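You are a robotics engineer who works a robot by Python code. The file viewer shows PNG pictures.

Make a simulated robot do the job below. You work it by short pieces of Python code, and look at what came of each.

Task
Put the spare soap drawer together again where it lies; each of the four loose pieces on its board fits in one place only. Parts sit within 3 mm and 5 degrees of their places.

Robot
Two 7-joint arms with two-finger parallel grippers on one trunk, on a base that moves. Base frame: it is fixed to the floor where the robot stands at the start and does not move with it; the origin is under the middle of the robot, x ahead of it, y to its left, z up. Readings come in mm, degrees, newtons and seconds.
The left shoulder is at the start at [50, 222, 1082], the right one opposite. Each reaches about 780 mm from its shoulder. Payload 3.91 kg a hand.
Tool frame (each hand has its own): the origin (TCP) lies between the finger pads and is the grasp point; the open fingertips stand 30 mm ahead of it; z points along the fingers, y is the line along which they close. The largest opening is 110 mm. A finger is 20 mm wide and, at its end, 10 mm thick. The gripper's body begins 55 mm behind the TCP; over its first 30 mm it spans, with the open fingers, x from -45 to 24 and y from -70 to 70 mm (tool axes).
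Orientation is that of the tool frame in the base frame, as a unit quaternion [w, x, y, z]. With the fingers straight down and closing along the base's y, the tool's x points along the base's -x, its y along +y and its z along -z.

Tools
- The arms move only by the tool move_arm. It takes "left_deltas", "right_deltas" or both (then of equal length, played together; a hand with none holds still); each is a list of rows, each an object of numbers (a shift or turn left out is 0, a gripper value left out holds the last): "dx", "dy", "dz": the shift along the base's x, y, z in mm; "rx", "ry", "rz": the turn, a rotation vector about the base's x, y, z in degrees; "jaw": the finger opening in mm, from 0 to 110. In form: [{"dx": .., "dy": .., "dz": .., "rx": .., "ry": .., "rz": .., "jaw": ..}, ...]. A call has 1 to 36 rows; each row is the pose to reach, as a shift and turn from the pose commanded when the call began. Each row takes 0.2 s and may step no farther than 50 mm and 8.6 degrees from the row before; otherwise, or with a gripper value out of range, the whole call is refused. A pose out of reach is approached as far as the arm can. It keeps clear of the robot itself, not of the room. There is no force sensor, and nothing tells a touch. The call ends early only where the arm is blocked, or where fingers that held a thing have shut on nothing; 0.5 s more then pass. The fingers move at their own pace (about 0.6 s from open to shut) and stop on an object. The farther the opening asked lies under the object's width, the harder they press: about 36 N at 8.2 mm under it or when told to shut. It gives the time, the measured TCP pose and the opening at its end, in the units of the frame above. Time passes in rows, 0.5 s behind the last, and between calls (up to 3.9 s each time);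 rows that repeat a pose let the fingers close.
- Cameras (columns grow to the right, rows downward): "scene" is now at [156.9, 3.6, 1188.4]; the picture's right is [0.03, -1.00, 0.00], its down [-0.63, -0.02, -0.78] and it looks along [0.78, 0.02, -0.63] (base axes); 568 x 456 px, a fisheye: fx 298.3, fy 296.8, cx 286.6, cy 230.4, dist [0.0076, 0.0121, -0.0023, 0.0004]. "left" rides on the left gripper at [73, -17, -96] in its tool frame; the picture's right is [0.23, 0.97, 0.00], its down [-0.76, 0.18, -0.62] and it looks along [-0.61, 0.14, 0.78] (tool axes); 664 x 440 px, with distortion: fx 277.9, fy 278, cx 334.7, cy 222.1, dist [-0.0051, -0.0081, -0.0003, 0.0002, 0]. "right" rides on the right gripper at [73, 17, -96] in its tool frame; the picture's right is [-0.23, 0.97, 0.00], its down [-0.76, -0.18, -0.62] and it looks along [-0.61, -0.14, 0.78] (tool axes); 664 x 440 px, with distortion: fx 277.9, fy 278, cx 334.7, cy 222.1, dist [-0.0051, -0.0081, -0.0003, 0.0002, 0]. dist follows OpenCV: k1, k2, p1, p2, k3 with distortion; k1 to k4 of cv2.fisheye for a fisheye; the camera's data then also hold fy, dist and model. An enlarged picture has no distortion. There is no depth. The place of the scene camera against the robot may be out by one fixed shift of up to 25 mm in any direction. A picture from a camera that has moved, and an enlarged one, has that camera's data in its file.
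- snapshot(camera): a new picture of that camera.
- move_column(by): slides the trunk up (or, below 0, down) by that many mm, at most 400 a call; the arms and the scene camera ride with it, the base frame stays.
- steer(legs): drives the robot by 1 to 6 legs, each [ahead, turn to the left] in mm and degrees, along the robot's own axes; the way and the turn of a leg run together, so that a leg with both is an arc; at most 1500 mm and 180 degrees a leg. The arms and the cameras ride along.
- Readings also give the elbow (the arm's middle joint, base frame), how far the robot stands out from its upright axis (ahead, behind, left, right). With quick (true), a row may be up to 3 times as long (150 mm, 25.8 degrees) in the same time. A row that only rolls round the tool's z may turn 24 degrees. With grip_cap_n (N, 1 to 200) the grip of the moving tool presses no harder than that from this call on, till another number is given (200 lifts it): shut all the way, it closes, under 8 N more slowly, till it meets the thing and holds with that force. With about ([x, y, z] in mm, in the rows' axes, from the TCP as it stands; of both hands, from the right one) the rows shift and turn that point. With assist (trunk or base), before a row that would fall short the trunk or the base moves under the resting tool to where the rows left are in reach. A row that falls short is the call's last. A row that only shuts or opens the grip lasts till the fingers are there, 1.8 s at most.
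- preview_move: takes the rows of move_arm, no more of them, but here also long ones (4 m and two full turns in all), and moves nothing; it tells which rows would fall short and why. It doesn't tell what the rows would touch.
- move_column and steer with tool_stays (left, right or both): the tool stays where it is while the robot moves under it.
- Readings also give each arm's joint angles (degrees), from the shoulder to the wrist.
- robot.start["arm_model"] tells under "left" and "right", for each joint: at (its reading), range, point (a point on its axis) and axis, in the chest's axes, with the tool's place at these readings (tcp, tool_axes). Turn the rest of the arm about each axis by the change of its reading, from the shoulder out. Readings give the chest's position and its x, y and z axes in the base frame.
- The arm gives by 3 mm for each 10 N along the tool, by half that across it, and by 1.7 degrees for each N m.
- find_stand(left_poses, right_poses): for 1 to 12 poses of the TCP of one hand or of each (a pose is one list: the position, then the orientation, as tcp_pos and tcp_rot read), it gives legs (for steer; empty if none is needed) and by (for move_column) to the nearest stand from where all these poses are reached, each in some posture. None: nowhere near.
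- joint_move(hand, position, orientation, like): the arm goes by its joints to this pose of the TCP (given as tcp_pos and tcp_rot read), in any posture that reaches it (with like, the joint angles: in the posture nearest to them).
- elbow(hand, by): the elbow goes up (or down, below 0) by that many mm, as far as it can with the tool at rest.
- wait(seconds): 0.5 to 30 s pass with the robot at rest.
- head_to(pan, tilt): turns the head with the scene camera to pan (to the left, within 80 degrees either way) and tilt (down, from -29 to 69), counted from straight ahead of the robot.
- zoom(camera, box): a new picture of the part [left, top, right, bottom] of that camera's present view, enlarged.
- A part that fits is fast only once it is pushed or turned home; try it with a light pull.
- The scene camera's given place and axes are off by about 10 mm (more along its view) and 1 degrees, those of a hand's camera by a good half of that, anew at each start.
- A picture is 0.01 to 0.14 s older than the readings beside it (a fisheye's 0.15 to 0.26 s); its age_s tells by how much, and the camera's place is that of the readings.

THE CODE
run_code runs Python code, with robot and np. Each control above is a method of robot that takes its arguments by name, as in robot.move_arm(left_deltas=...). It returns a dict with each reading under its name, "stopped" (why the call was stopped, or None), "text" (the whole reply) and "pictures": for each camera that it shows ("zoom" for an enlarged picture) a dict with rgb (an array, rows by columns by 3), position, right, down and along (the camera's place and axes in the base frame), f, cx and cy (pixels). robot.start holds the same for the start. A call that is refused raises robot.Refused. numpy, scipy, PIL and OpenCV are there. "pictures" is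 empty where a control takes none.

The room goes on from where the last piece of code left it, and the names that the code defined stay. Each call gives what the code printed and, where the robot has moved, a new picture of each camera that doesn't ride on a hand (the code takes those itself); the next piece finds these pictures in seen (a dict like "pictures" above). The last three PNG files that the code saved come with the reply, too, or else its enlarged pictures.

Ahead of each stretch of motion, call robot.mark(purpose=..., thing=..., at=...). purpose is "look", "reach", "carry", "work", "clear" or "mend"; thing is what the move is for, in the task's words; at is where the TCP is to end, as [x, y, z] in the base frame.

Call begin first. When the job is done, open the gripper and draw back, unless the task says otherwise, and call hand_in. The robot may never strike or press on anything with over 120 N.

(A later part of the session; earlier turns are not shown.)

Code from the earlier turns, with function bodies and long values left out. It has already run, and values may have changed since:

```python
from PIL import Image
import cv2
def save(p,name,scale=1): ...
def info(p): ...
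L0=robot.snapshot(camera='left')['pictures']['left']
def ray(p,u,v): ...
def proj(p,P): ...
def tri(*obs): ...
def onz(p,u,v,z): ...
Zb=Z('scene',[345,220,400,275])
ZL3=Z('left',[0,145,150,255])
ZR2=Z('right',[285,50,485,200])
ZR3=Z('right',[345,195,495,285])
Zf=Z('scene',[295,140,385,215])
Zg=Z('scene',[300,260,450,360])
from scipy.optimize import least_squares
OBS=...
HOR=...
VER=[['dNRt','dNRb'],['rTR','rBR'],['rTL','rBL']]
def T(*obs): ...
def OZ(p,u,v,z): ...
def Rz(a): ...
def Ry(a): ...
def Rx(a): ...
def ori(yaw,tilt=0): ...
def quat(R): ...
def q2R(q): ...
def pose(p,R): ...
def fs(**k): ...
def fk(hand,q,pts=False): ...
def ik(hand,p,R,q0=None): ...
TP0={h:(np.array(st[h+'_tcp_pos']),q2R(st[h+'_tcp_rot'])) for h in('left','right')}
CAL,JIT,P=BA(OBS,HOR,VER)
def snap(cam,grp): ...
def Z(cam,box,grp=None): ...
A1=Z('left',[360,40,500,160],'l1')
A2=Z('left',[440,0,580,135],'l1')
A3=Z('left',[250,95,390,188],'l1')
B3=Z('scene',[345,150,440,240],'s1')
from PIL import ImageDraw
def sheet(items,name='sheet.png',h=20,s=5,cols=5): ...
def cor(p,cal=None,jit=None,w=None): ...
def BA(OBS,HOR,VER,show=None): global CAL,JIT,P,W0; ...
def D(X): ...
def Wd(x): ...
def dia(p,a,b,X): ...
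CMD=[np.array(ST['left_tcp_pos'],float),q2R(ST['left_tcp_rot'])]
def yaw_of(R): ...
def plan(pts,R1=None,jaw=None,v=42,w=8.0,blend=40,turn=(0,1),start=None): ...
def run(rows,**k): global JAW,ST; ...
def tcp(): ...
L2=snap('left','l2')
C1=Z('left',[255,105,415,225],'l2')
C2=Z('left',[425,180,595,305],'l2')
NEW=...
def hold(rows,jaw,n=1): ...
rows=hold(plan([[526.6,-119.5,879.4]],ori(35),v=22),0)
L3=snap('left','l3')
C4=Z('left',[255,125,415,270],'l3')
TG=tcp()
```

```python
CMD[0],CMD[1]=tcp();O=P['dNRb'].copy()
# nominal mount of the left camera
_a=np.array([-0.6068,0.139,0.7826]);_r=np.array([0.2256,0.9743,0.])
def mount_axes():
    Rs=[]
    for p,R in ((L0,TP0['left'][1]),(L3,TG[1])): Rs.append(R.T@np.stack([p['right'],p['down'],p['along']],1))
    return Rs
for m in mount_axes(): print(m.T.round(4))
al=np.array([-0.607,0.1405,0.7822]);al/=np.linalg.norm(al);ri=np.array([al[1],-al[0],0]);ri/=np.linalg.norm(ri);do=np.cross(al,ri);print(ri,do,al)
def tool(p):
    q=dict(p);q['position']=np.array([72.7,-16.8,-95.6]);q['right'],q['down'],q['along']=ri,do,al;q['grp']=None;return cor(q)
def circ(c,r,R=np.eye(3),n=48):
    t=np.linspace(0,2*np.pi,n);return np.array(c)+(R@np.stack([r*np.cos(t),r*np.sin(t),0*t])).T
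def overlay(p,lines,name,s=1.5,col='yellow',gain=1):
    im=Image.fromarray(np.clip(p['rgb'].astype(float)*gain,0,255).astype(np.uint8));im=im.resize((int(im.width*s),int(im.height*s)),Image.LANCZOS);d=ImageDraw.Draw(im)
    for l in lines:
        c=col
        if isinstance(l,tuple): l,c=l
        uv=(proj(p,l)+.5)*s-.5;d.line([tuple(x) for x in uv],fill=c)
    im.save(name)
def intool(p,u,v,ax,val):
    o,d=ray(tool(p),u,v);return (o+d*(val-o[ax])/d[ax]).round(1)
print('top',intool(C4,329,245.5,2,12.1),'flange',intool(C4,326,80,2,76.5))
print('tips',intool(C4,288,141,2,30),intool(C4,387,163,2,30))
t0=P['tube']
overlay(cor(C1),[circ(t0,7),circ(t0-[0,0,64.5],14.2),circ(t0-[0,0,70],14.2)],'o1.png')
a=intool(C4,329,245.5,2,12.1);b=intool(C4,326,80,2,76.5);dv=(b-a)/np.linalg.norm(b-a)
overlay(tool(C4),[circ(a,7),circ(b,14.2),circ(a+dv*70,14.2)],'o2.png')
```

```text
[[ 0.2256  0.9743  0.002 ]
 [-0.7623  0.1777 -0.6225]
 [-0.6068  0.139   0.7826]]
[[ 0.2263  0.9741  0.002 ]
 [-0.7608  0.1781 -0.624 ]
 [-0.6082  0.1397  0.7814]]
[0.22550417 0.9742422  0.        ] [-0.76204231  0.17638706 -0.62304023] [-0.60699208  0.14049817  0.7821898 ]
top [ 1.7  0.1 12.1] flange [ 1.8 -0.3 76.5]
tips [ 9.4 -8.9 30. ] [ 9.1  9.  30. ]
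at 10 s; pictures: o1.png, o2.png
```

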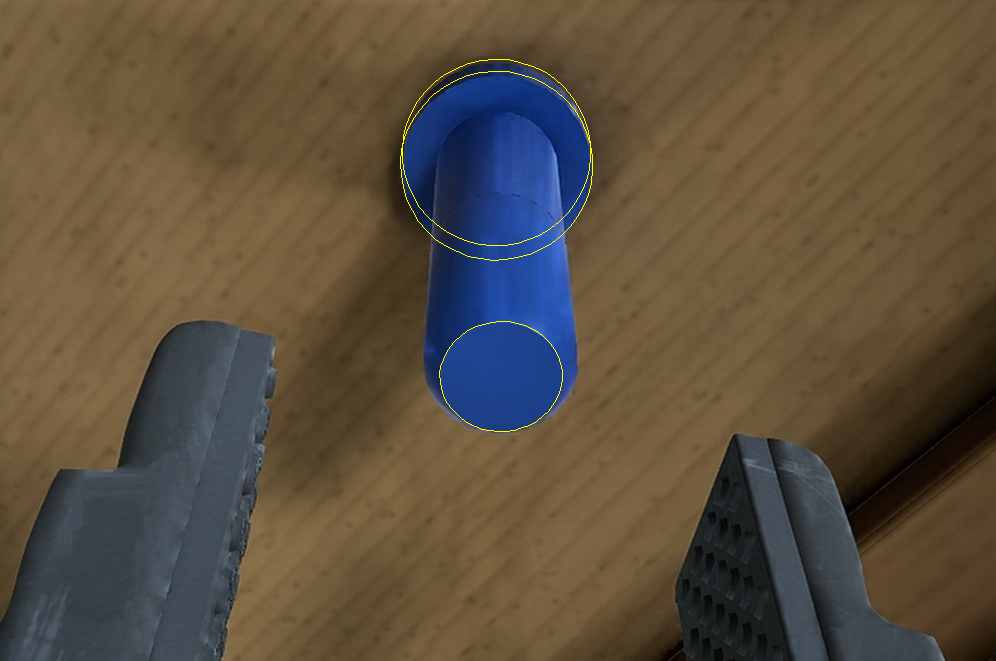

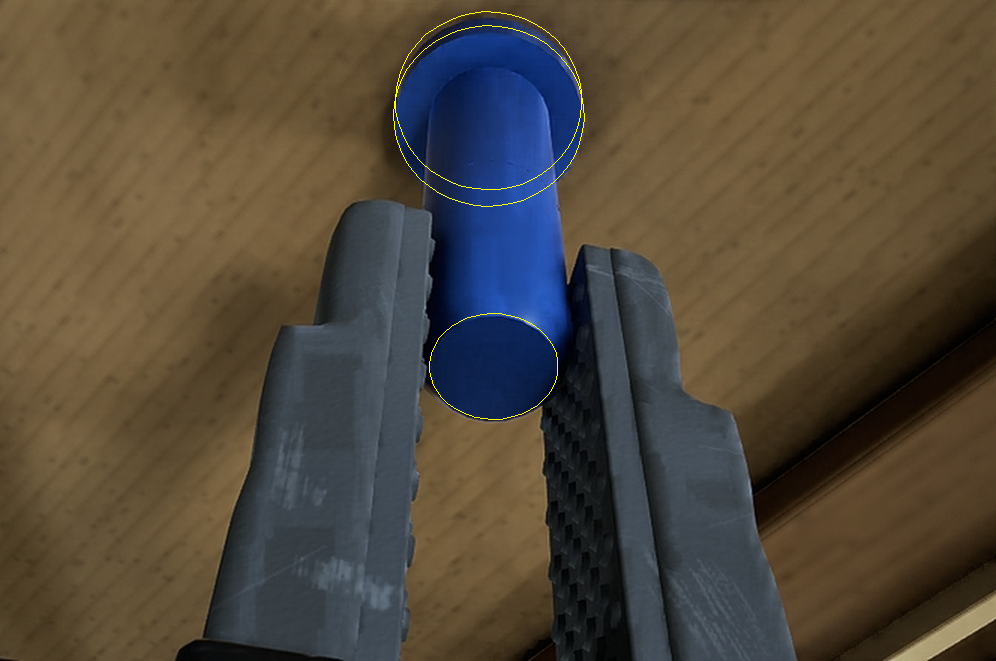

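```python
robot.mark(purpose='carry',thing='blue siphon tube onto its post in the soap drawer',at=[745.7,87,896])
rows=plan([[528,-116,975],[640,-3,985],[720,78,962]],ori(95.9),blend=55,turn=(0.05,1))
print(len(rows),robot.preview_move(left_deltas=rows)['text'])
run(rows)
L4=snap('left','l4');save(L4,'l4.png',1.5)
C5=Z('left',[255,125,415,270],'l4');save(C5,'c5.png')
```

```text
13 every row is in reach
t 13.0 stopped None tcp [718.9  77.3 962.1] yaw 95.35 err [-1.1 -0.7  0.1] [ 0.57 -0.05 -0.55] w 16.4 q [100.5, 61.9, -108.5, 85.2, -84.7, 81.7, -33.3] chest [113.2, -30.0, 1171.8]
at 13 s; pictures: scene, l4.png, c5.png
```

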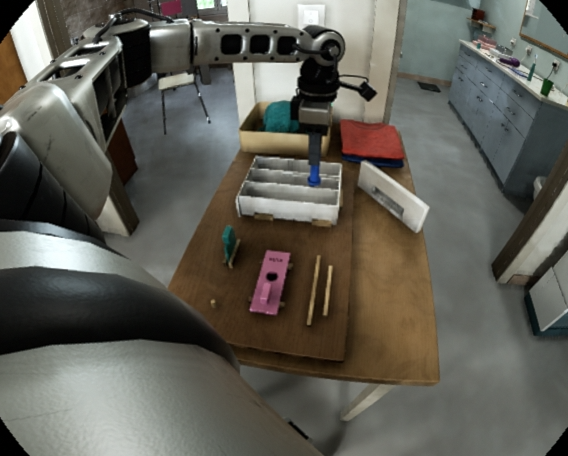

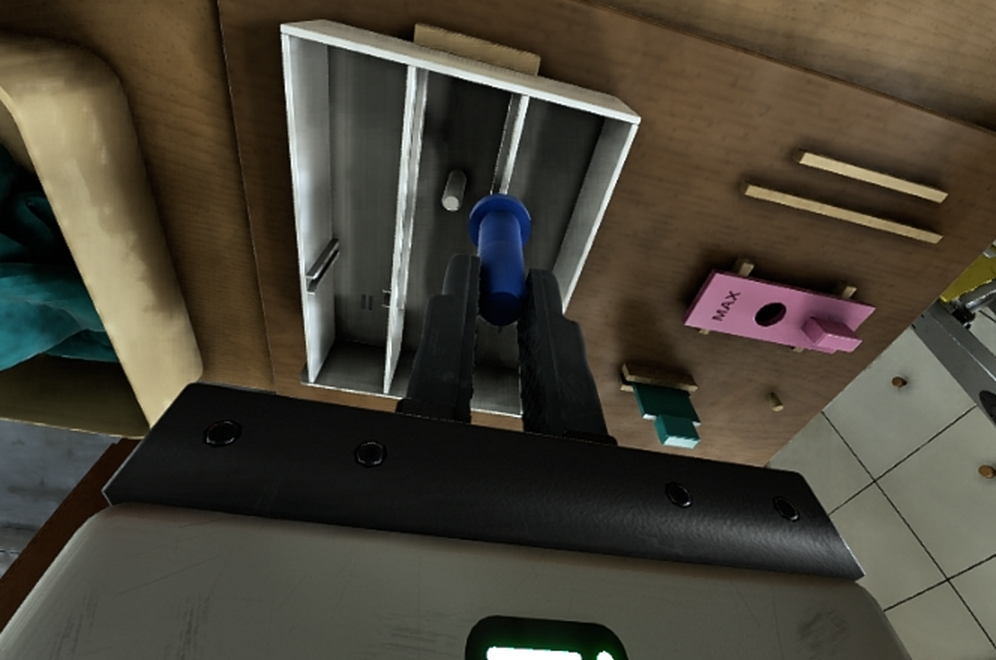

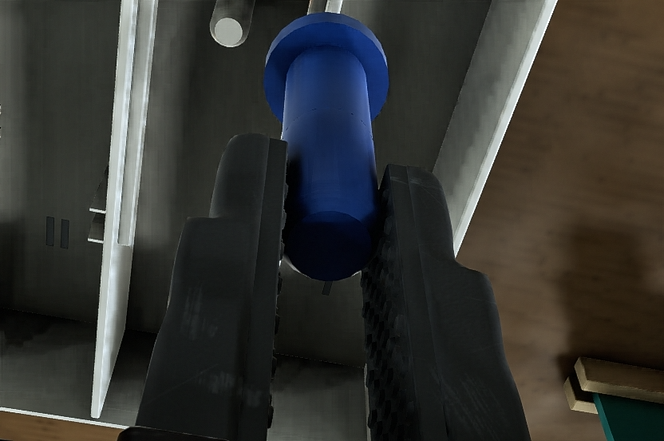

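```python
E1=Z('left',[175,5,335,150],'l4');E2=Z('left',[320,30,450,116],'l4');E3=Z('left',[180,150,310,270],'l4');E4=Z('left',[445,90,640,240],'l4');E5=Z('left',[400,220,535,305],'l4')
def pred(p,names): return [(n,p,*proj(cor(p),P[n])[0]) for n in names]
NEW=pred(E1,['dFRt','post'])+pred(E2,['dNRt','dNRb'])+pred(E3,['w3L','w2L','ledge'])+pred(E4,['cFL','cFR','cNR','hole','lrN','lrF','srN','srF'])+pred(E5,['teal','peg'])+pred(C5,['post'])
sheet(NEW,'s1.png');print([(n,round(u,1),round(v,1)) for n,p,u,v in NEW]);save(E3,'e3.png',1.5);save(E5,'e5.png')
```

```text
[('dFRt', np.float64(117.3), np.float64(24.9)), ('post', np.float64(460.1), np.float64(386.4)), ('dNRt', np.float64(524.9), np.float64(234.7)), ('dNRb', np.float64(445.4), np.float64(168.1)), ('w3L', np.float64(187.7), np.float64(374.7)), ('w2L', np.float64(368.8), np.float64(402.0)), ('ledge', np.float64(405.6), np.float64(194.6)), ('cFL', np.float64(67.8), np.float64(365.7)), ('cFR', np.float64(128.2), np.float64(266.4)), ('cNR', np.float64(439.4), np.float64(332.0)), ('hole', np.float64(233.1), np.float64(346.1)), ('lrN', np.float64(564.5), np.float64(200.3)), ('lrF', np.float64(185.7), np.float64(105.6)), ('srN', np.float64(576.3), np.float64(119.0)), ('srF', np.float64(292.8), np.float64(43.1)), ('teal', np.float64(256.5), np.float64(363.2)), ('peg', np.float64(574.7), np.float64(256.0)), ('post', np.float64(216.2), np.float64(21.1))]
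at 13 s; pictures: s1.png, e3.png, e5.png
```

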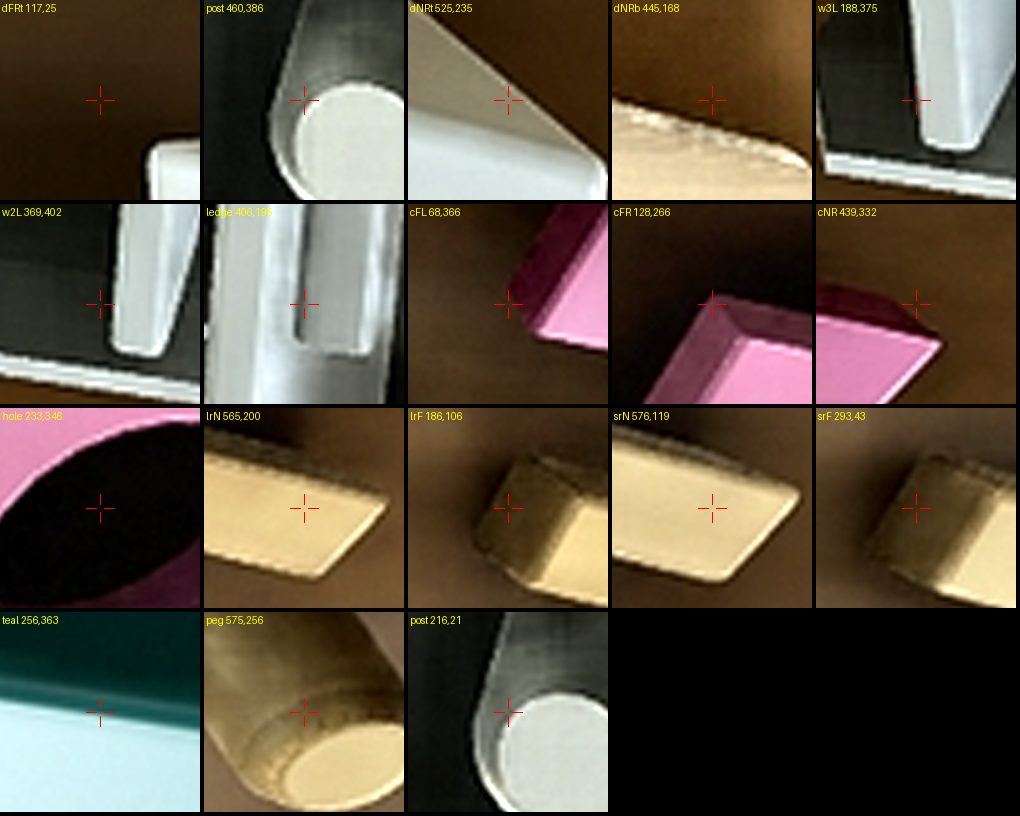

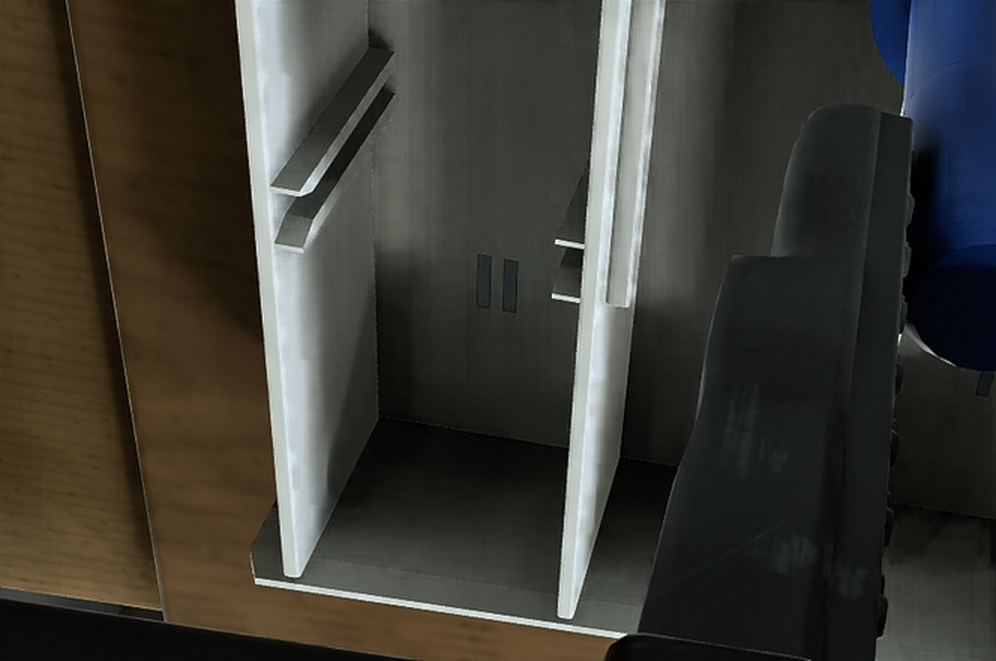

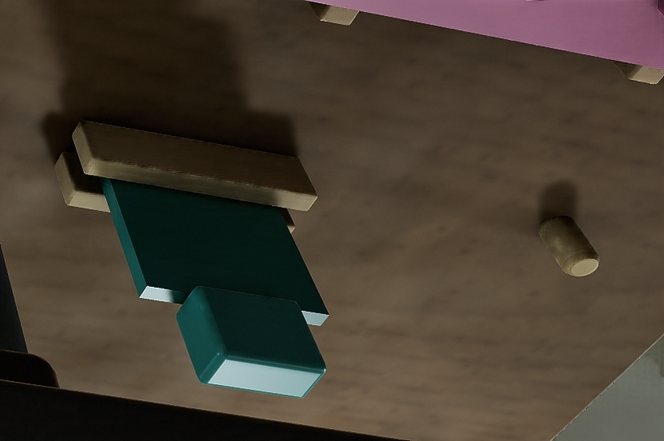

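```python
NEW=[('dFRt',E1,127,33.7),('post',E1,471.3,397),('dNRt',E2,544.4,246.7),('dNRb',E2,465,179.6),('w3L',E3,199.3,384.7),('w2L',E3,381.2,412.6),('ledge',E3,418.4,204.6),
('cFL',E4,73.2,371.9),('cFR',E4,134.8,273.2),('cNR',E4,444.6,339.8),('lrN',E4,574.5,206.7),('lrF',E4,195.3,112.4),('srN',E4,586.5,124.6),('srF',E4,303.6,49.9),('teal',E5,264,377),('peg',E5,585,267),('post',C5,227.5,32)]
sheet(NEW,'s1.png')
for n,p,u,v in NEW: OBS.setdefault(n,[]).append((p,u,v))
JS=np.array([1.8,1.8,1.8,.25,.25,.25])
BA(OBS,HOR,VER,show=['tube','post','dNRb','cNL','hole','teal'])
O=P['dNRb'].copy()
def seen_tcp(p):
    c=cor(p);t=tool(p)
    Rc=np.stack([c['right'],c['down'],c['along']],1);Rt=np.stack([t['right'],t['down'],t['along']],1)
    R=Rc@Rt.T;return c['position']-R@t['position'],R
sp,sR=seen_tcp(L4);print('seen tcp',sp.round(1),yaw_of(sR),sR[:,2].round(4),'read',tcp()[0],tcp()[1][:,2].round(4))
print('post in tool',(sR.T@(P['post']-sp)).round(1))
print('top',intool(C5,329,245.5,2,12.1))
```

```text
cost 31.7 W0 [0.47 0.68 0.01] [2.21 2.6  0.23]
scene [-7.58  9.25  8.71 -0.01 -0.3   0.89] [4.13 4.12 4.22 0.45 0.48 0.56]
left [ 0.1  -0.65 -8.17  0.51  0.33 -0.04] [0.66 0.62 0.85 0.19 0.2  0.19]
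right [-1.75  4.15 -4.17 -0.08 -0.26  0.16] [0.84 0.77 0.82 0.26 0.27 0.21]
l0 [-0.05 -1.25  0.84  0.13 -0.07 -0.04]
l1 [ 0.5   0.   -0.67  0.11  0.01 -0.09]
l2 [ 0.04  0.57 -1.61 -0.06  0.09  0.03]
l4 [-0.17 -1.56  0.46  0.03  0.08  0.09]
r0 [ 0.29  0.87 -0.29 -0.04 -0.03  0.02]
s0 [-0.29  0.62 -0.89 -0.07 -0.12  0.21]
s1 [-0.71  0.53  1.66  0.06 -0.13  0.36]
cNL [441.4 115.1 828.7] [1.6 1.7 2. ] 
hole [511.8 100.8 828.6] [1.5 1.6 2. ] 
teal [545.7 189.5 881. ] [1.6 1.8 1.8] 
tube [ 525.8 -119.6  870.5] [1.4 1.4 2.1] 
dNRb [674.1  17.5 815. ] [1.4 1.4 2.1] 
post [742.6  84.9 854.4] [1.5 1.6 1.9] 
seen tcp [718.7  77.  962.2] 95.55344707506276 [ 0.0008  0.0095 -1.    ] read [718.9  77.3 962.1] [ 0.001   0.01   -0.9999]
post in tool [ -4.6 -24.4 107.9]
top [ 1.7  0.2 12.1]
at 13 s; pictures: s1.png
```

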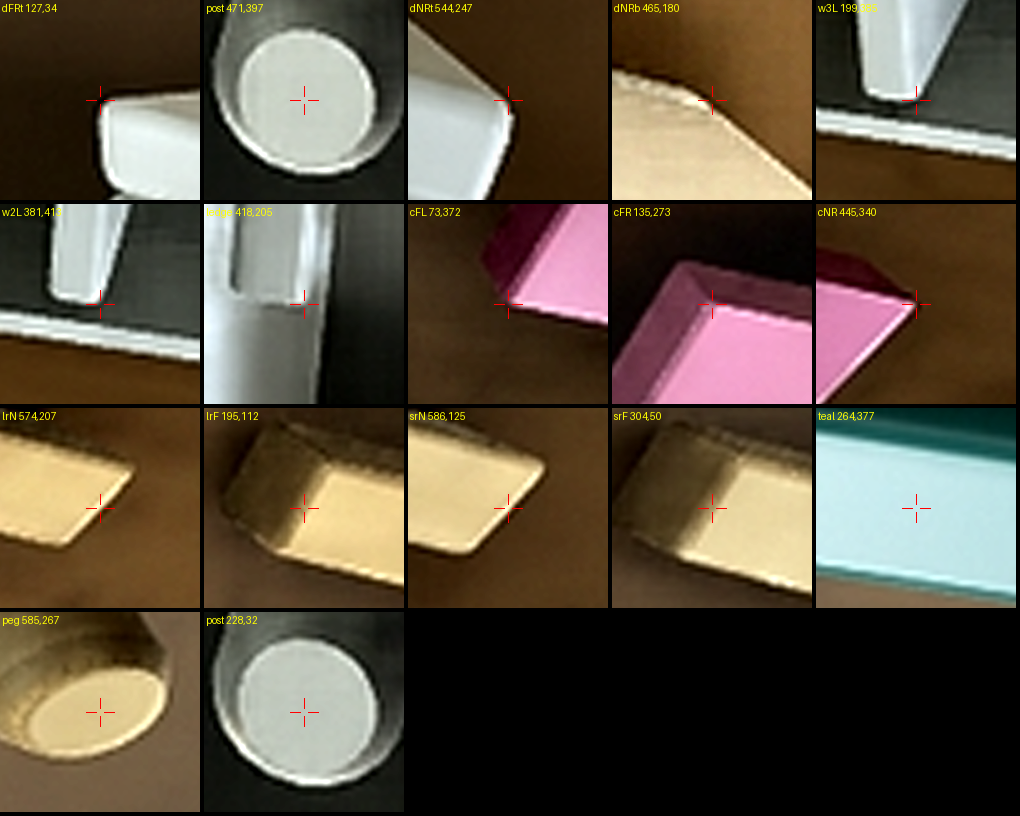

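```python
run(plan([[742.3,86.1,950],[742.3,86.1,941]],ori(95.9),v=14,blend=8))
L5=snap('left','l5');save(L5,'l5.png',1.5)
F1=Z('left',[195,5,355,150],'l5');F2=Z('left',[370,40,500,126],'l5');F3=Z('left',[190,180,320,280],'l5')
NEW=pred(F1,['dFRt'])+pred(F2,['dNRt','dNRb'])+pred(F3,['w3L'])
sheet(NEW,'s1.png');print([(n,round(u,1),round(v,1)) for n,p,u,v in NEW])
G1=Z('scene',[285,135,345,195],'s1');save(G1,'g1.png')
```

```text
t 14.3 stopped None tcp [741.   84.6 941.5] yaw 96.0 err [-1.3 -1.5  0.5] [ 0.57 -0.05  0.1 ] w 16.4 q [97.1, 59.5, -108.5, 77.7, -84.2, 79.2, -37.8] chest [113.1, -30.0, 1171.9]
[('dFRt', np.float64(162.7), np.float64(28.7)), ('dNRt', np.float64(548.2), np.float64(235.1)), ('dNRb', np.float64(413.5), np.float64(154.9)), ('w3L', np.float64(204.6), np.float64(389.2))]
at 14 s; pictures: scene, l5.png, s1.png, g1.png
```

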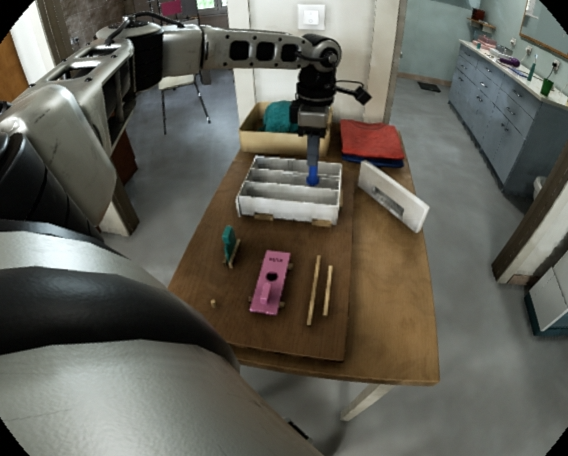

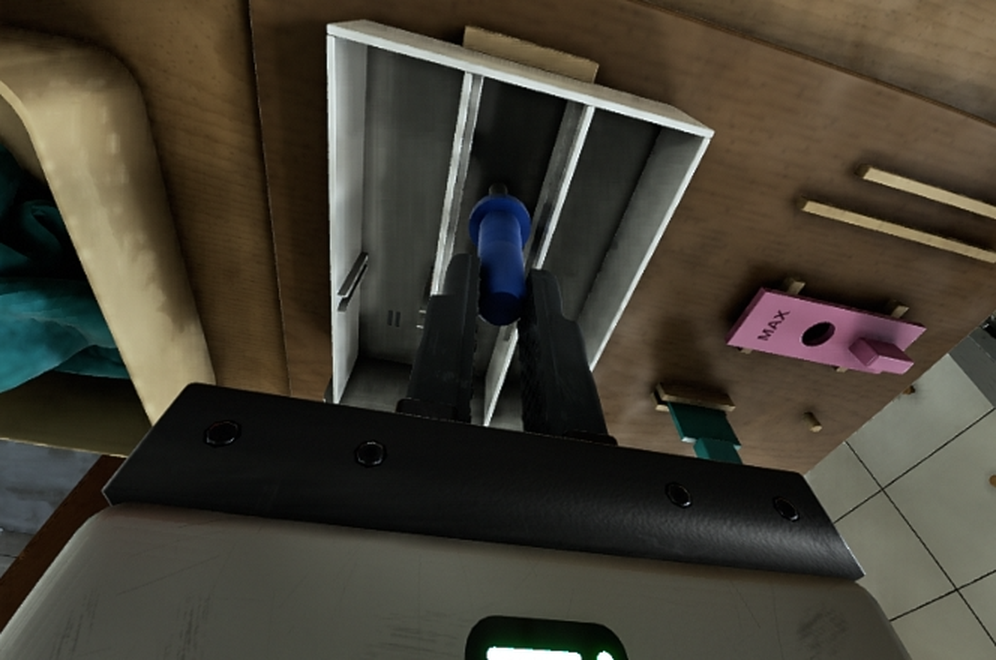

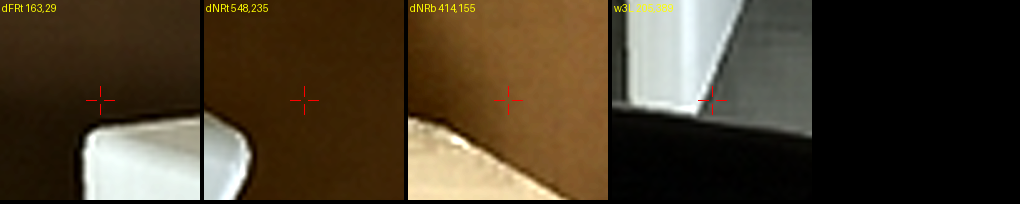

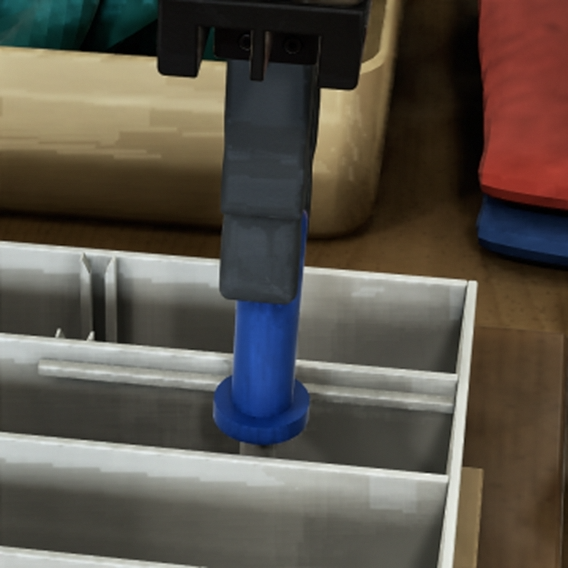

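```python
def track(n,p,h=13,sr=22):
    X=P[n];c=cor(p);vd=(X-c['position']);vd/=np.linalg.norm(vd)
    def sc(o):
        d=X-o[0]['position'];return -(d@vd)/np.linalg.norm(d)
    pr,ur,vr=min([o for o in OBS[n] if o[0]['grp']!=p['grp']],key=sc);cr=cor(pr)
    Q=X+np.array([[5,5,0],[-5,5,0],[-5,-5,0],[5,-5,0]]);uv=proj(c,X)[0]
    src=proj(cr,Q)-proj(cr,X)[0]+[ur,vr];dst=proj(c,Q)-uv+h
    H=cv2.getPerspectiveTransform(src.astype('f4'),dst.astype('f4'))
    t=cv2.warpPerspective(pr['rgb'],H,(2*h+1,2*h+1),flags=cv2.INTER_CUBIC,borderMode=cv2.BORDER_REPLICATE)
    w=cv2.getRectSubPix(np.ascontiguousarray(p['rgb']),(2*(h+sr)+1,)*2,(float(uv[0]),float(uv[1])))
    m=cv2.matchTemplate(w,t,cv2.TM_CCOEFF_NORMED);_,s,_,(i,j)=cv2.minMaxLoc(m);di=dj=0
    if 0<i<2*sr and 0<j<2*sr:
        di=.5*(m[j,i-1]-m[j,i+1])/(m[j,i-1]-2*m[j,i]+m[j,i+1]);dj=.5*(m[j-1,i]-m[j+1,i])/(m[j-1,i]-2*m[j,i]+m[j+1,i])
    return uv[0]+i+di-sr,uv[1]+j+dj-sr,s
def auto(L,names,thr=.8):
    out=[]
    for n in names:
        u,v=proj(cor(L),P[n])[0]
        if not(12<u<652 and 10<v<430): continue
        l=int(np.clip(u-75,0,664-150));t=int(np.clip(v-50,0,440-100))
        z=Z('left',[l,t,l+150,t+100],L['grp']);a,b,s=track(n,z)
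        print(n,round(s,2),(np.array([a,b])-proj(cor(z),P[n])[0]).round(1),end='; ')
        if s>thr: out.append((n,z,a,b))
    print();sheet(out,'s1.png');return out
def add(NEW):
    for n,p,u,v in NEW: OBS.setdefault(n,[]).append((p,u,v))
NEW=auto(L5,['dFRt','dNRt','dNRb','cFL','cFR','cNR','lrF','srF','peg'])
add(NEW);BA(OBS,HOR,VER,show=['post','dNRb']);O=P['dNRb'].copy()
sp,sR=seen_tcp(L5);print('seen tcp',sp.round(1),yaw_of(sR),sR[:,2].round(4),'read',tcp()[0],tcp()[1][:,2].round(4))
print('post in tool',(sR.T@(P['post']-sp)).round(1))
C6=Z('left',[273,112,393,192],'l5')
overlay(tool(C6),[circ([1.2,-.2,76.5],14),circ([1.2,-.2,81.6],14),(circ(sR.T@(P['post']-[0,0,37.3]-sp),5),'red')],'o1.png',gain=1.6)
overlay(cor(G1),[circ(sp+sR@[1.2,-.2,76.5],14),circ(sp+sR@[1.2,-.2,81.6],14),(circ(P['post']-[0,0,10],5),'red')],'o2.png',gain=1.2)
```

```text
dFRt 0.99 [-3.8  8.4]; dNRt 0.97 [-9.8  7. ]; dNRb 0.92 [-4.4  7.1]; cFL 0.98 [-7.1  2.7]; cFR 0.99 [-8.1  4. ]; cNR 0.98 [-11.9   4.3]; lrF 0.99 [-9.2  5.6]; srF 0.99 [-9.8  6.3]; peg 0.99 [-6.1  2. ]; 
cost 34.0 W0 [0.38 1.12 0.  ] [2.2  2.54 0.22]
scene [-7.82  9.3   8.68 -0.01 -0.3   0.89] [4.14 4.1  4.22 0.45 0.48 0.56]
left [ 0.06 -0.66 -8.19  0.51  0.35 -0.05] [0.63 0.59 0.84 0.17 0.19 0.18]
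right [-1.75  4.17 -4.18 -0.08 -0.26  0.15] [0.84 0.77 0.81 0.26 0.27 0.21]
l0 [ 0.09 -1.28  0.94  0.13 -0.09 -0.04]
l1 [ 0.71  0.   -0.66  0.12  0.   -0.07]
l2 [ 0.14  0.65 -1.36 -0.06  0.09  0.04]
l4 [-0.37 -1.47  0.72  0.01  0.07  0.11]
l5 [ 0.38 -0.29 -0.53  0.02  0.07 -0.05]
r0 [ 0.23  0.94 -0.34 -0.04 -0.04  0.02]
s0 [-0.07  0.67 -0.9  -0.07 -0.13  0.2 ]
s1 [-0.96  0.49  1.67  0.06 -0.12  0.36]
dNRb [674.1  17.9 814.9] [1.1 1.2 1.8] [[-0.2, -0.5], [-0.6, -0.4], [-0.9, -0.1], [-0.4, 0.5], [-0.0, 0.7], [0.3, 0.5], [-1.8, -0.2]]
post [742.7  85.3 854.2] [1.2 1.3 1.7] 
seen tcp [741.5  84.8 942.6] 96.08589047095947 [ 0.0006  0.0108 -0.9999] read [741.   84.6 941.5] [ 0.0009  0.01   -0.9999]
post in tool [ 0.6 -1.1 88.3]
at 14 s; pictures: s1.png, o1.png, o2.png
```

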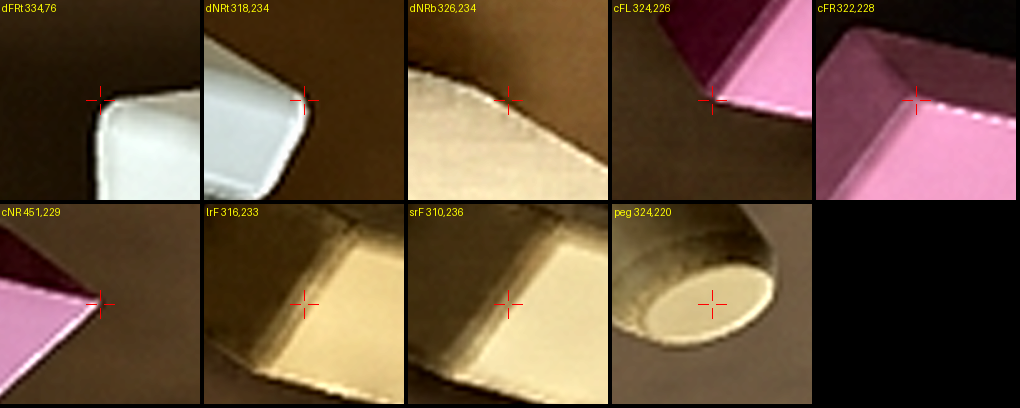

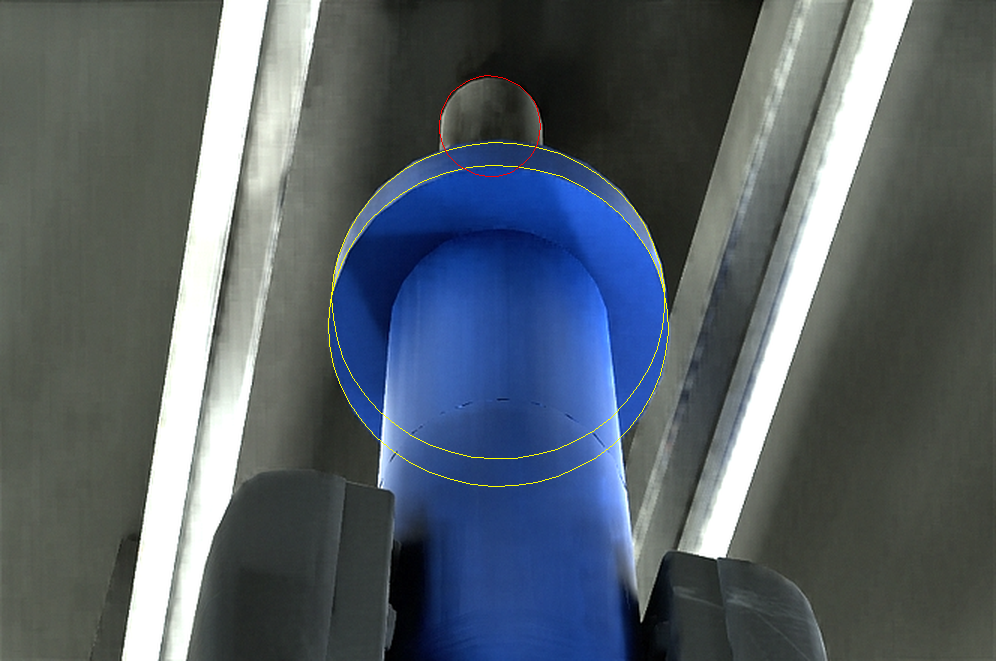

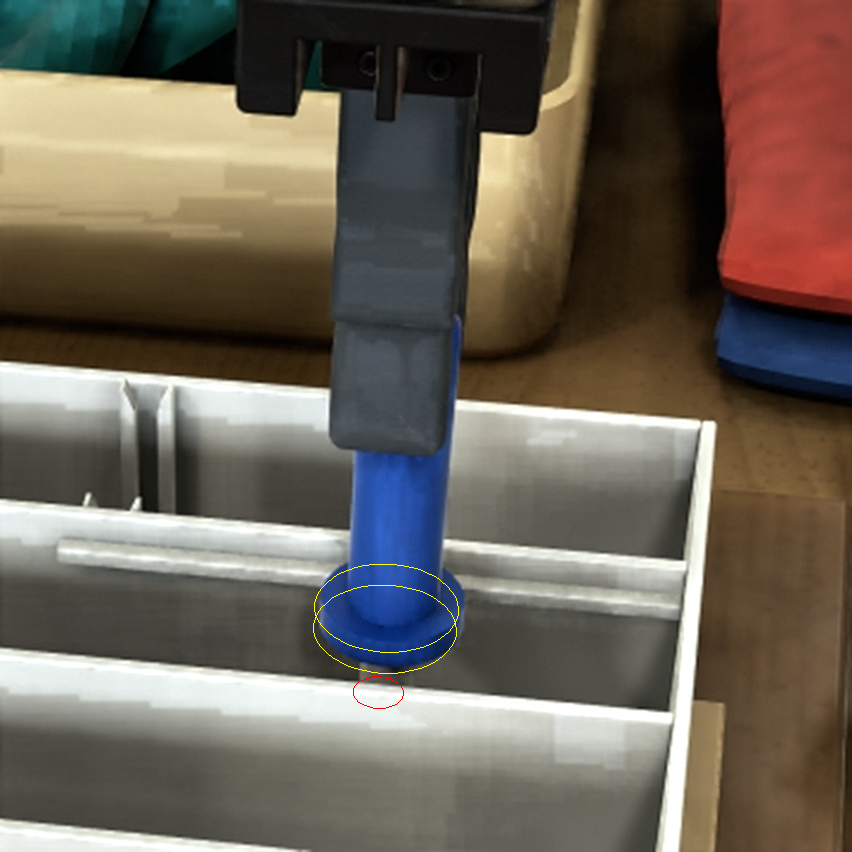

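```python
c=CMD[0]+[.85,1.5,0]
run(plan([c-[0,0,3],c-[0,0,41]],Rx(-.55)@CMD[1],v=9,blend=2,turn=(0,.12)))
L6=snap('left','l6');C7=Z('left',[255,125,415,270],'l6')
NEW=auto(L6,['dFRt','dNRt','cFL','cFR','lrF','srF'])
add(NEW);BA(OBS,HOR,VER,show=['post']);O=P['dNRb'].copy()
sp,sR=seen_tcp(L6);print('seen tcp',sp.round(1),yaw_of(sR),sR[:,2].round(4),'post in tool',(sR.T@(P['post']-sp)).round(1))
G2=Z('scene',[285,145,345,205],'s1');save(G2,'g1.png');save(C7,'c7.png')
```

```text
t 16.0 stopped None tcp [742.7  85.7 901.6] yaw 96.0 err [-0.4 -1.9  1.6] [ 0.64 -0.24  0.1 ] w 16.4 q [92.0, 58.6, -108.9, 75.8, -84.8, 73.6, -38.6] chest [113.0, -30.0, 1171.9]
dFRt 0.99 [-8.9 -2.2]; dNRt 0.99 [-12.8  -0.6]; cFL 0.98 [-11.   -1.7]; cFR 0.98 [-11.3  -0.3]; lrF 0.99 [-14.2   1.7]; srF 0.99 [-14.9   2.1]; 
cost 35.4 W0 [ 0.34  1.43 -0.01] [2.17 2.51 0.22]
scene [-7.93  9.38  8.68 -0.01 -0.29  0.9 ] [4.15 4.08 4.22 0.45 0.48 0.56]
left [-0.01 -0.66 -8.17  0.51  0.38 -0.04] [0.62 0.57 0.83 0.17 0.19 0.17]
right [-1.76  4.18 -4.18 -0.07 -0.26  0.15] [0.84 0.77 0.81 0.26 0.27 0.21]
l0 [ 0.22 -1.26  0.98  0.12 -0.11 -0.03]
l1 [ 0.71  0.03 -0.57  0.11 -0.01 -0.05]
l2 [ 0.16  0.6  -1.2  -0.06  0.07  0.06]
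l4 [-0.51 -1.61  0.78 -0.    0.02  0.11]
l5 [ 0.22 -0.41 -0.45  0.01  0.03 -0.04]
l6 [ 0.37  0.24 -0.25  0.02  0.19 -0.04]
r0 [ 0.15  0.96 -0.32 -0.04 -0.04  0.02]
s0 [ 0.03  0.71 -0.91 -0.07 -0.13  0.2 ]
s1 [-1.07  0.45  1.68  0.06 -0.12  0.37]
post [743.   85.4 854. ] [1.1 1.2 1.6] 
seen tcp [742.5  85.9 901.7] 96.10298827844527 [ 0.0022  0.0005 -1.    ] post in tool [ 0.5 -0.4 47.8]
at 16 s; pictures: scene, s1.png, g1.png, c7.png
```

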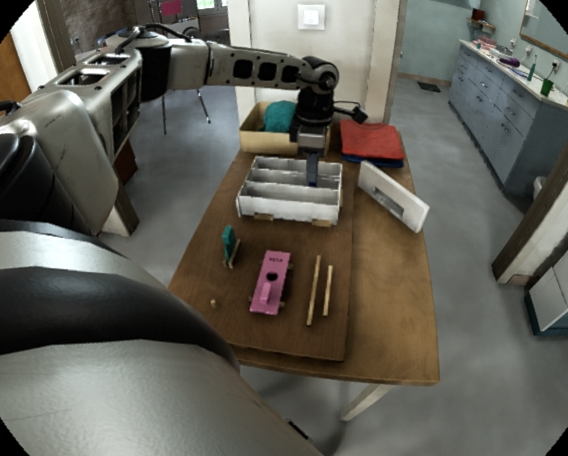

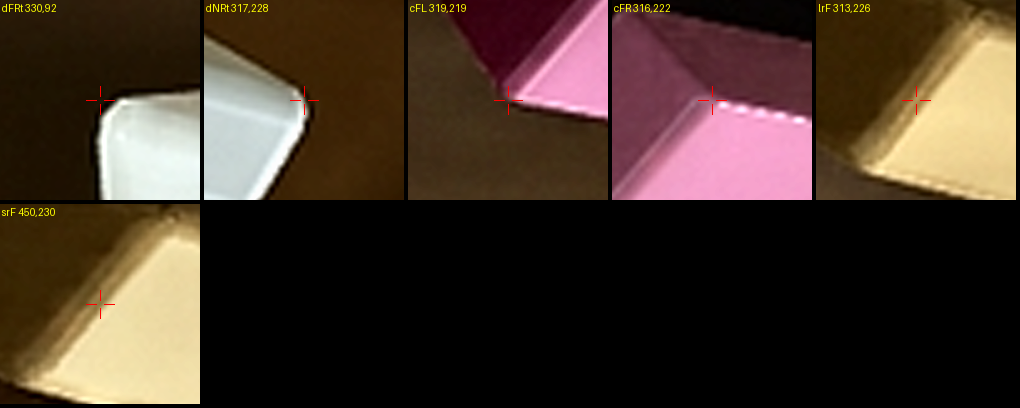

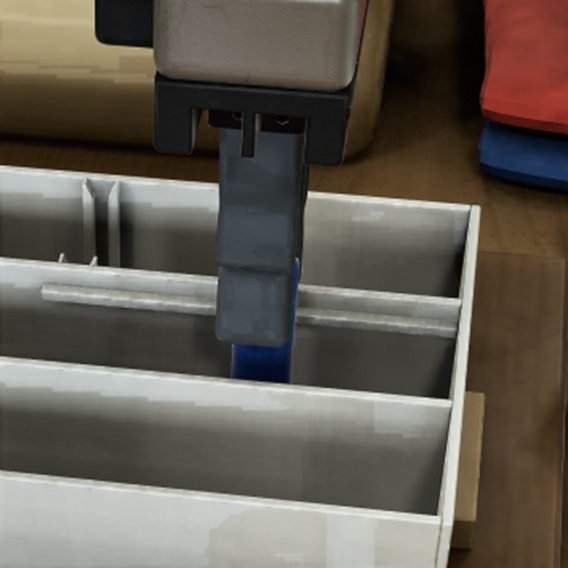

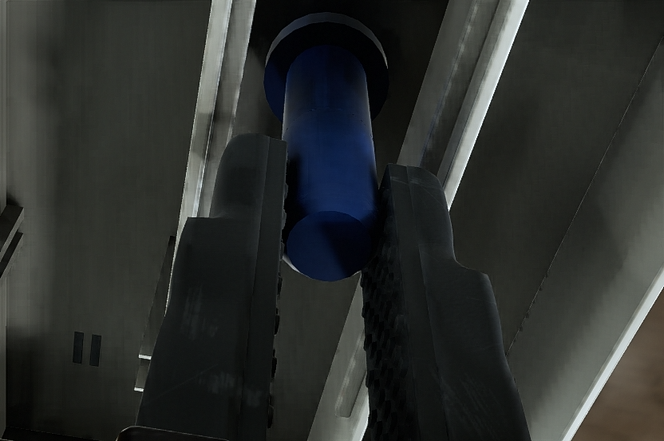

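```python
def pnp(L,NEW):
    g=L['grp']
    def r(j):
        return np.concatenate([j/(JS*2)]+[(proj(cor(p,jit={g:j}),P[n])[0]-[u,v])/1.0 for n,p,u,v in NEW])
    s=least_squares(r,np.zeros(6),loss='soft_l1');JIT[g]=s.x;sp,sR=seen_tcp(L)
    print('seen tcp',sp.round(1),'yaw',round(yaw_of(sR),2),'z axis',sR[:,2].round(4),'res',np.abs(s.fun[6:]).max().round(1),'drawer frame',D(sp));return sp,sR
robot.mark(purpose='work',thing='blue siphon tube: press home on its post',at=[742.7,85.7,897])
run([{'dz':-3},{'dz':-6},{'dz':-8.5},{'dz':-10}])
L7=snap('left','l7');C8=Z('left',[255,125,415,270],'l7')
sp,sR=pnp(L7,auto(L7,['dFRt','dNRt','cFL','cFR','lrF','srF']));overlay(tool(C8),[circ([1.7,.1,12.1],7),circ([1.2,-.2,81.6],14)],'c8.png',gain=2)
```

```text
t 16.9 stopped None tcp [742.9  85.8 900.9] yaw 96.0 err [-0.2 -1.8 10.9] [ 0.48 -0.25  0.1 ] w 16.4 q [91.5, 58.4, -108.7, 75.2, -84.7, 73.4, -38.9] chest [111.2, -29.5, 1172.9]
dFRt 0.99 [ 9.3 -9.1]; dNRt 0.99 [15.6 -4.3]; cFL 0.98 [5.9 0.3]; cFR 0.99 [7.  0.8]; lrF 0.99 [7.9 0.9]; srF 1.0 [ 9.9 -0.1]; 
seen tcp [742.7  86.6 900.5] yaw 96.2 z axis [ 0.0014 -0.002  -1.    ] res 1.6 drawer frame [75.  61.2 85.9]
at 17 s; pictures: scene, s1.png, c8.png
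```

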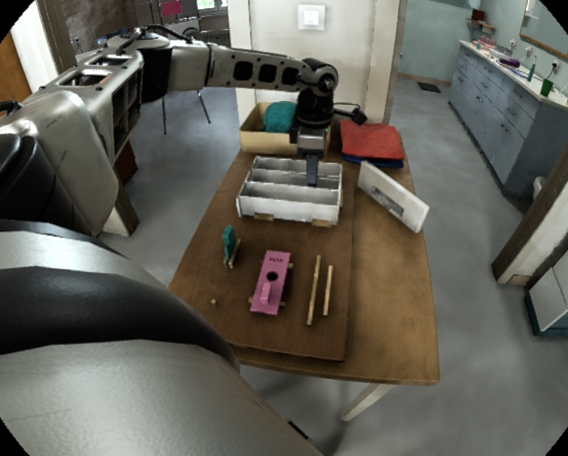

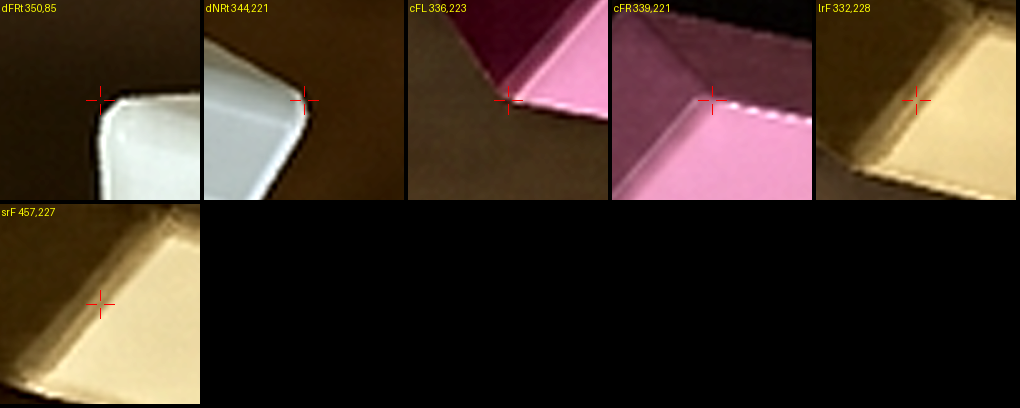

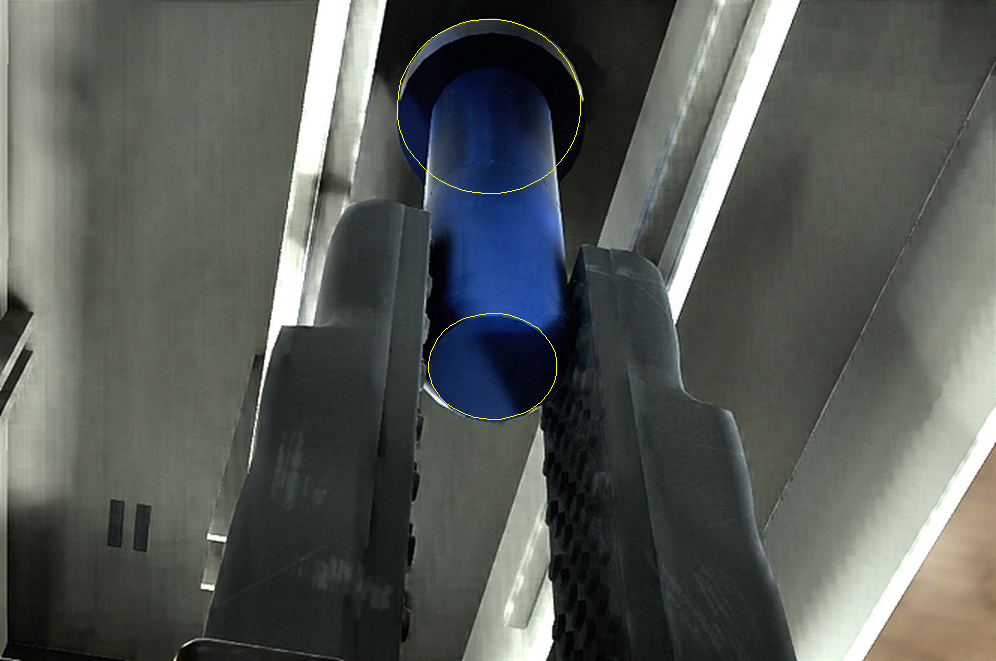

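```python
def dark_centroid(p,u,v,hw,hh):
    g=p['rgb'].astype(float).mean(2)[v-hh:v+hh+1,u-hw:u+hw+1];return g
it=[('m',E3,322.5,187),('m',E3,340,190),('m',C8,77,349),('m',C8,94.5,352),('m',A1,551,202),('m',A1,551,189),('m',A2,263,313),('m',A2,263,302)]
sheet(it,'s1.png',h=25,s=4,cols=4)
for k in (0,1):
    X,e=T(*[(p,u,v) for n,p,u,v in it[k::2]]);print(D(X),e)
print('post',D(P['post']),'tube top',D(P['tube']),'flange',D(T((Zb,258,385),(ZR2,295,330),(C1,331,108))[0]))
print('panel bottom',D(T((Zf,450,466),(ZL3,160,53),(ZR3,106,227),(A3,99,55),(B3,394,501))[0]),'table corner',D(T((Zg,474,309),(ZR2,86,128))[0]))
t0=P['tube'];overlay(cor(Zb),[circ(t0,7),circ(t0-[0,0,65],14),circ(t0-[0,0,70],14),(circ(t0-[0,0,72],14),'red')],'o1.png')
```

```text
[126.3 159.5   3.1] [0.1, 0.2, 0.0, 0.1]
[121.4 160.1   2.2] [0.3, 0.2, 0.2, 0.0]
post [75.3 60.  39.4] tube top [-161.6 -121.2   55.4] flange [-161.6 -121.4   -9.1]
panel bottom [  17.2 -175.1  -13.1] table corner [-299.4 -191.5  -12.1]
at 17 s; pictures: s1.png, o1.png
```

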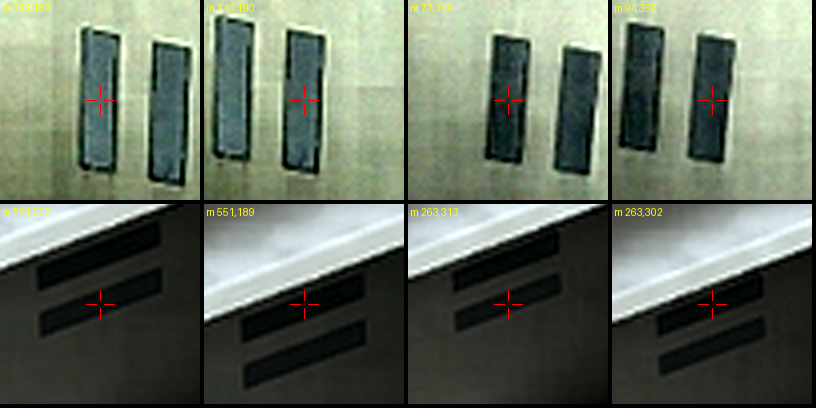

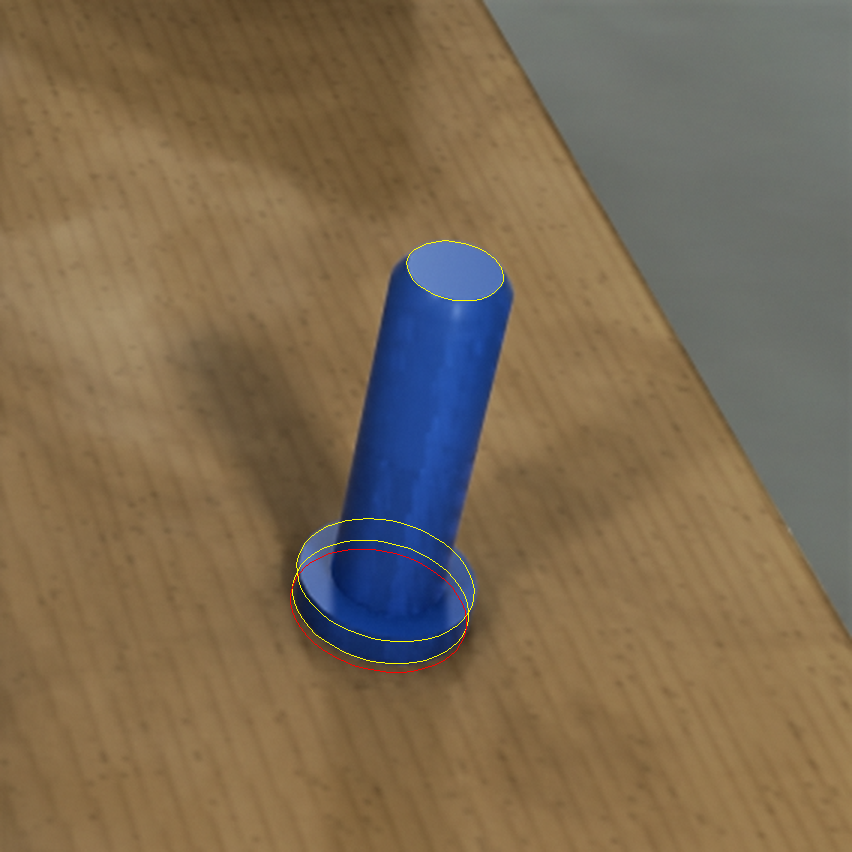

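```python
robot.mark(purpose='work',thing='blue siphon tube: light pull to check the fit',at=[742.7,85.7,903])
run([{'dz':4},{'dz':8},{'dz':11},{'dz':12.3}])
L8=snap('left','l8');C9=Z('left',[255,125,415,270],'l8')
sp,sR=pnp(L8,auto(L8,['dFRt','dNRt','cFL','cFR','lrF','srF']));overlay(tool(C9),[circ([1.7,.1,12.1],7),circ([1.2,-.2,81.6],14)],'c8.png',gain=2)
```

```text
t 18.1 stopped None tcp [743.2  87.1 903.2] yaw 96.0 err [ 0.1 -0.5  0.9] [ 0.56 -0.16  0.1 ] w 16.4 q [92.0, 58.9, -108.5, 76.1, -84.9, 73.8, -38.6] chest [112.9, -30.0, 1171.5]
dFRt 0.99 [-14.   -6.3]; dNRt 0.99 [4.7 3.6]; cFL 0.99 [-5.6  0.2]; cFR 0.98 [-5.9  0.6]; lrF 1.0 [-7.  1.]; srF 0.99 [-8.2  1.7]; 
seen tcp [743.6  86.7 900.5] yaw 96.19 z axis [-0.0105 -0.0023 -0.9999] res 0.8 drawer frame [76.  61.2 85.9]
at 18 s; pictures: scene, s1.png, c8.png
```

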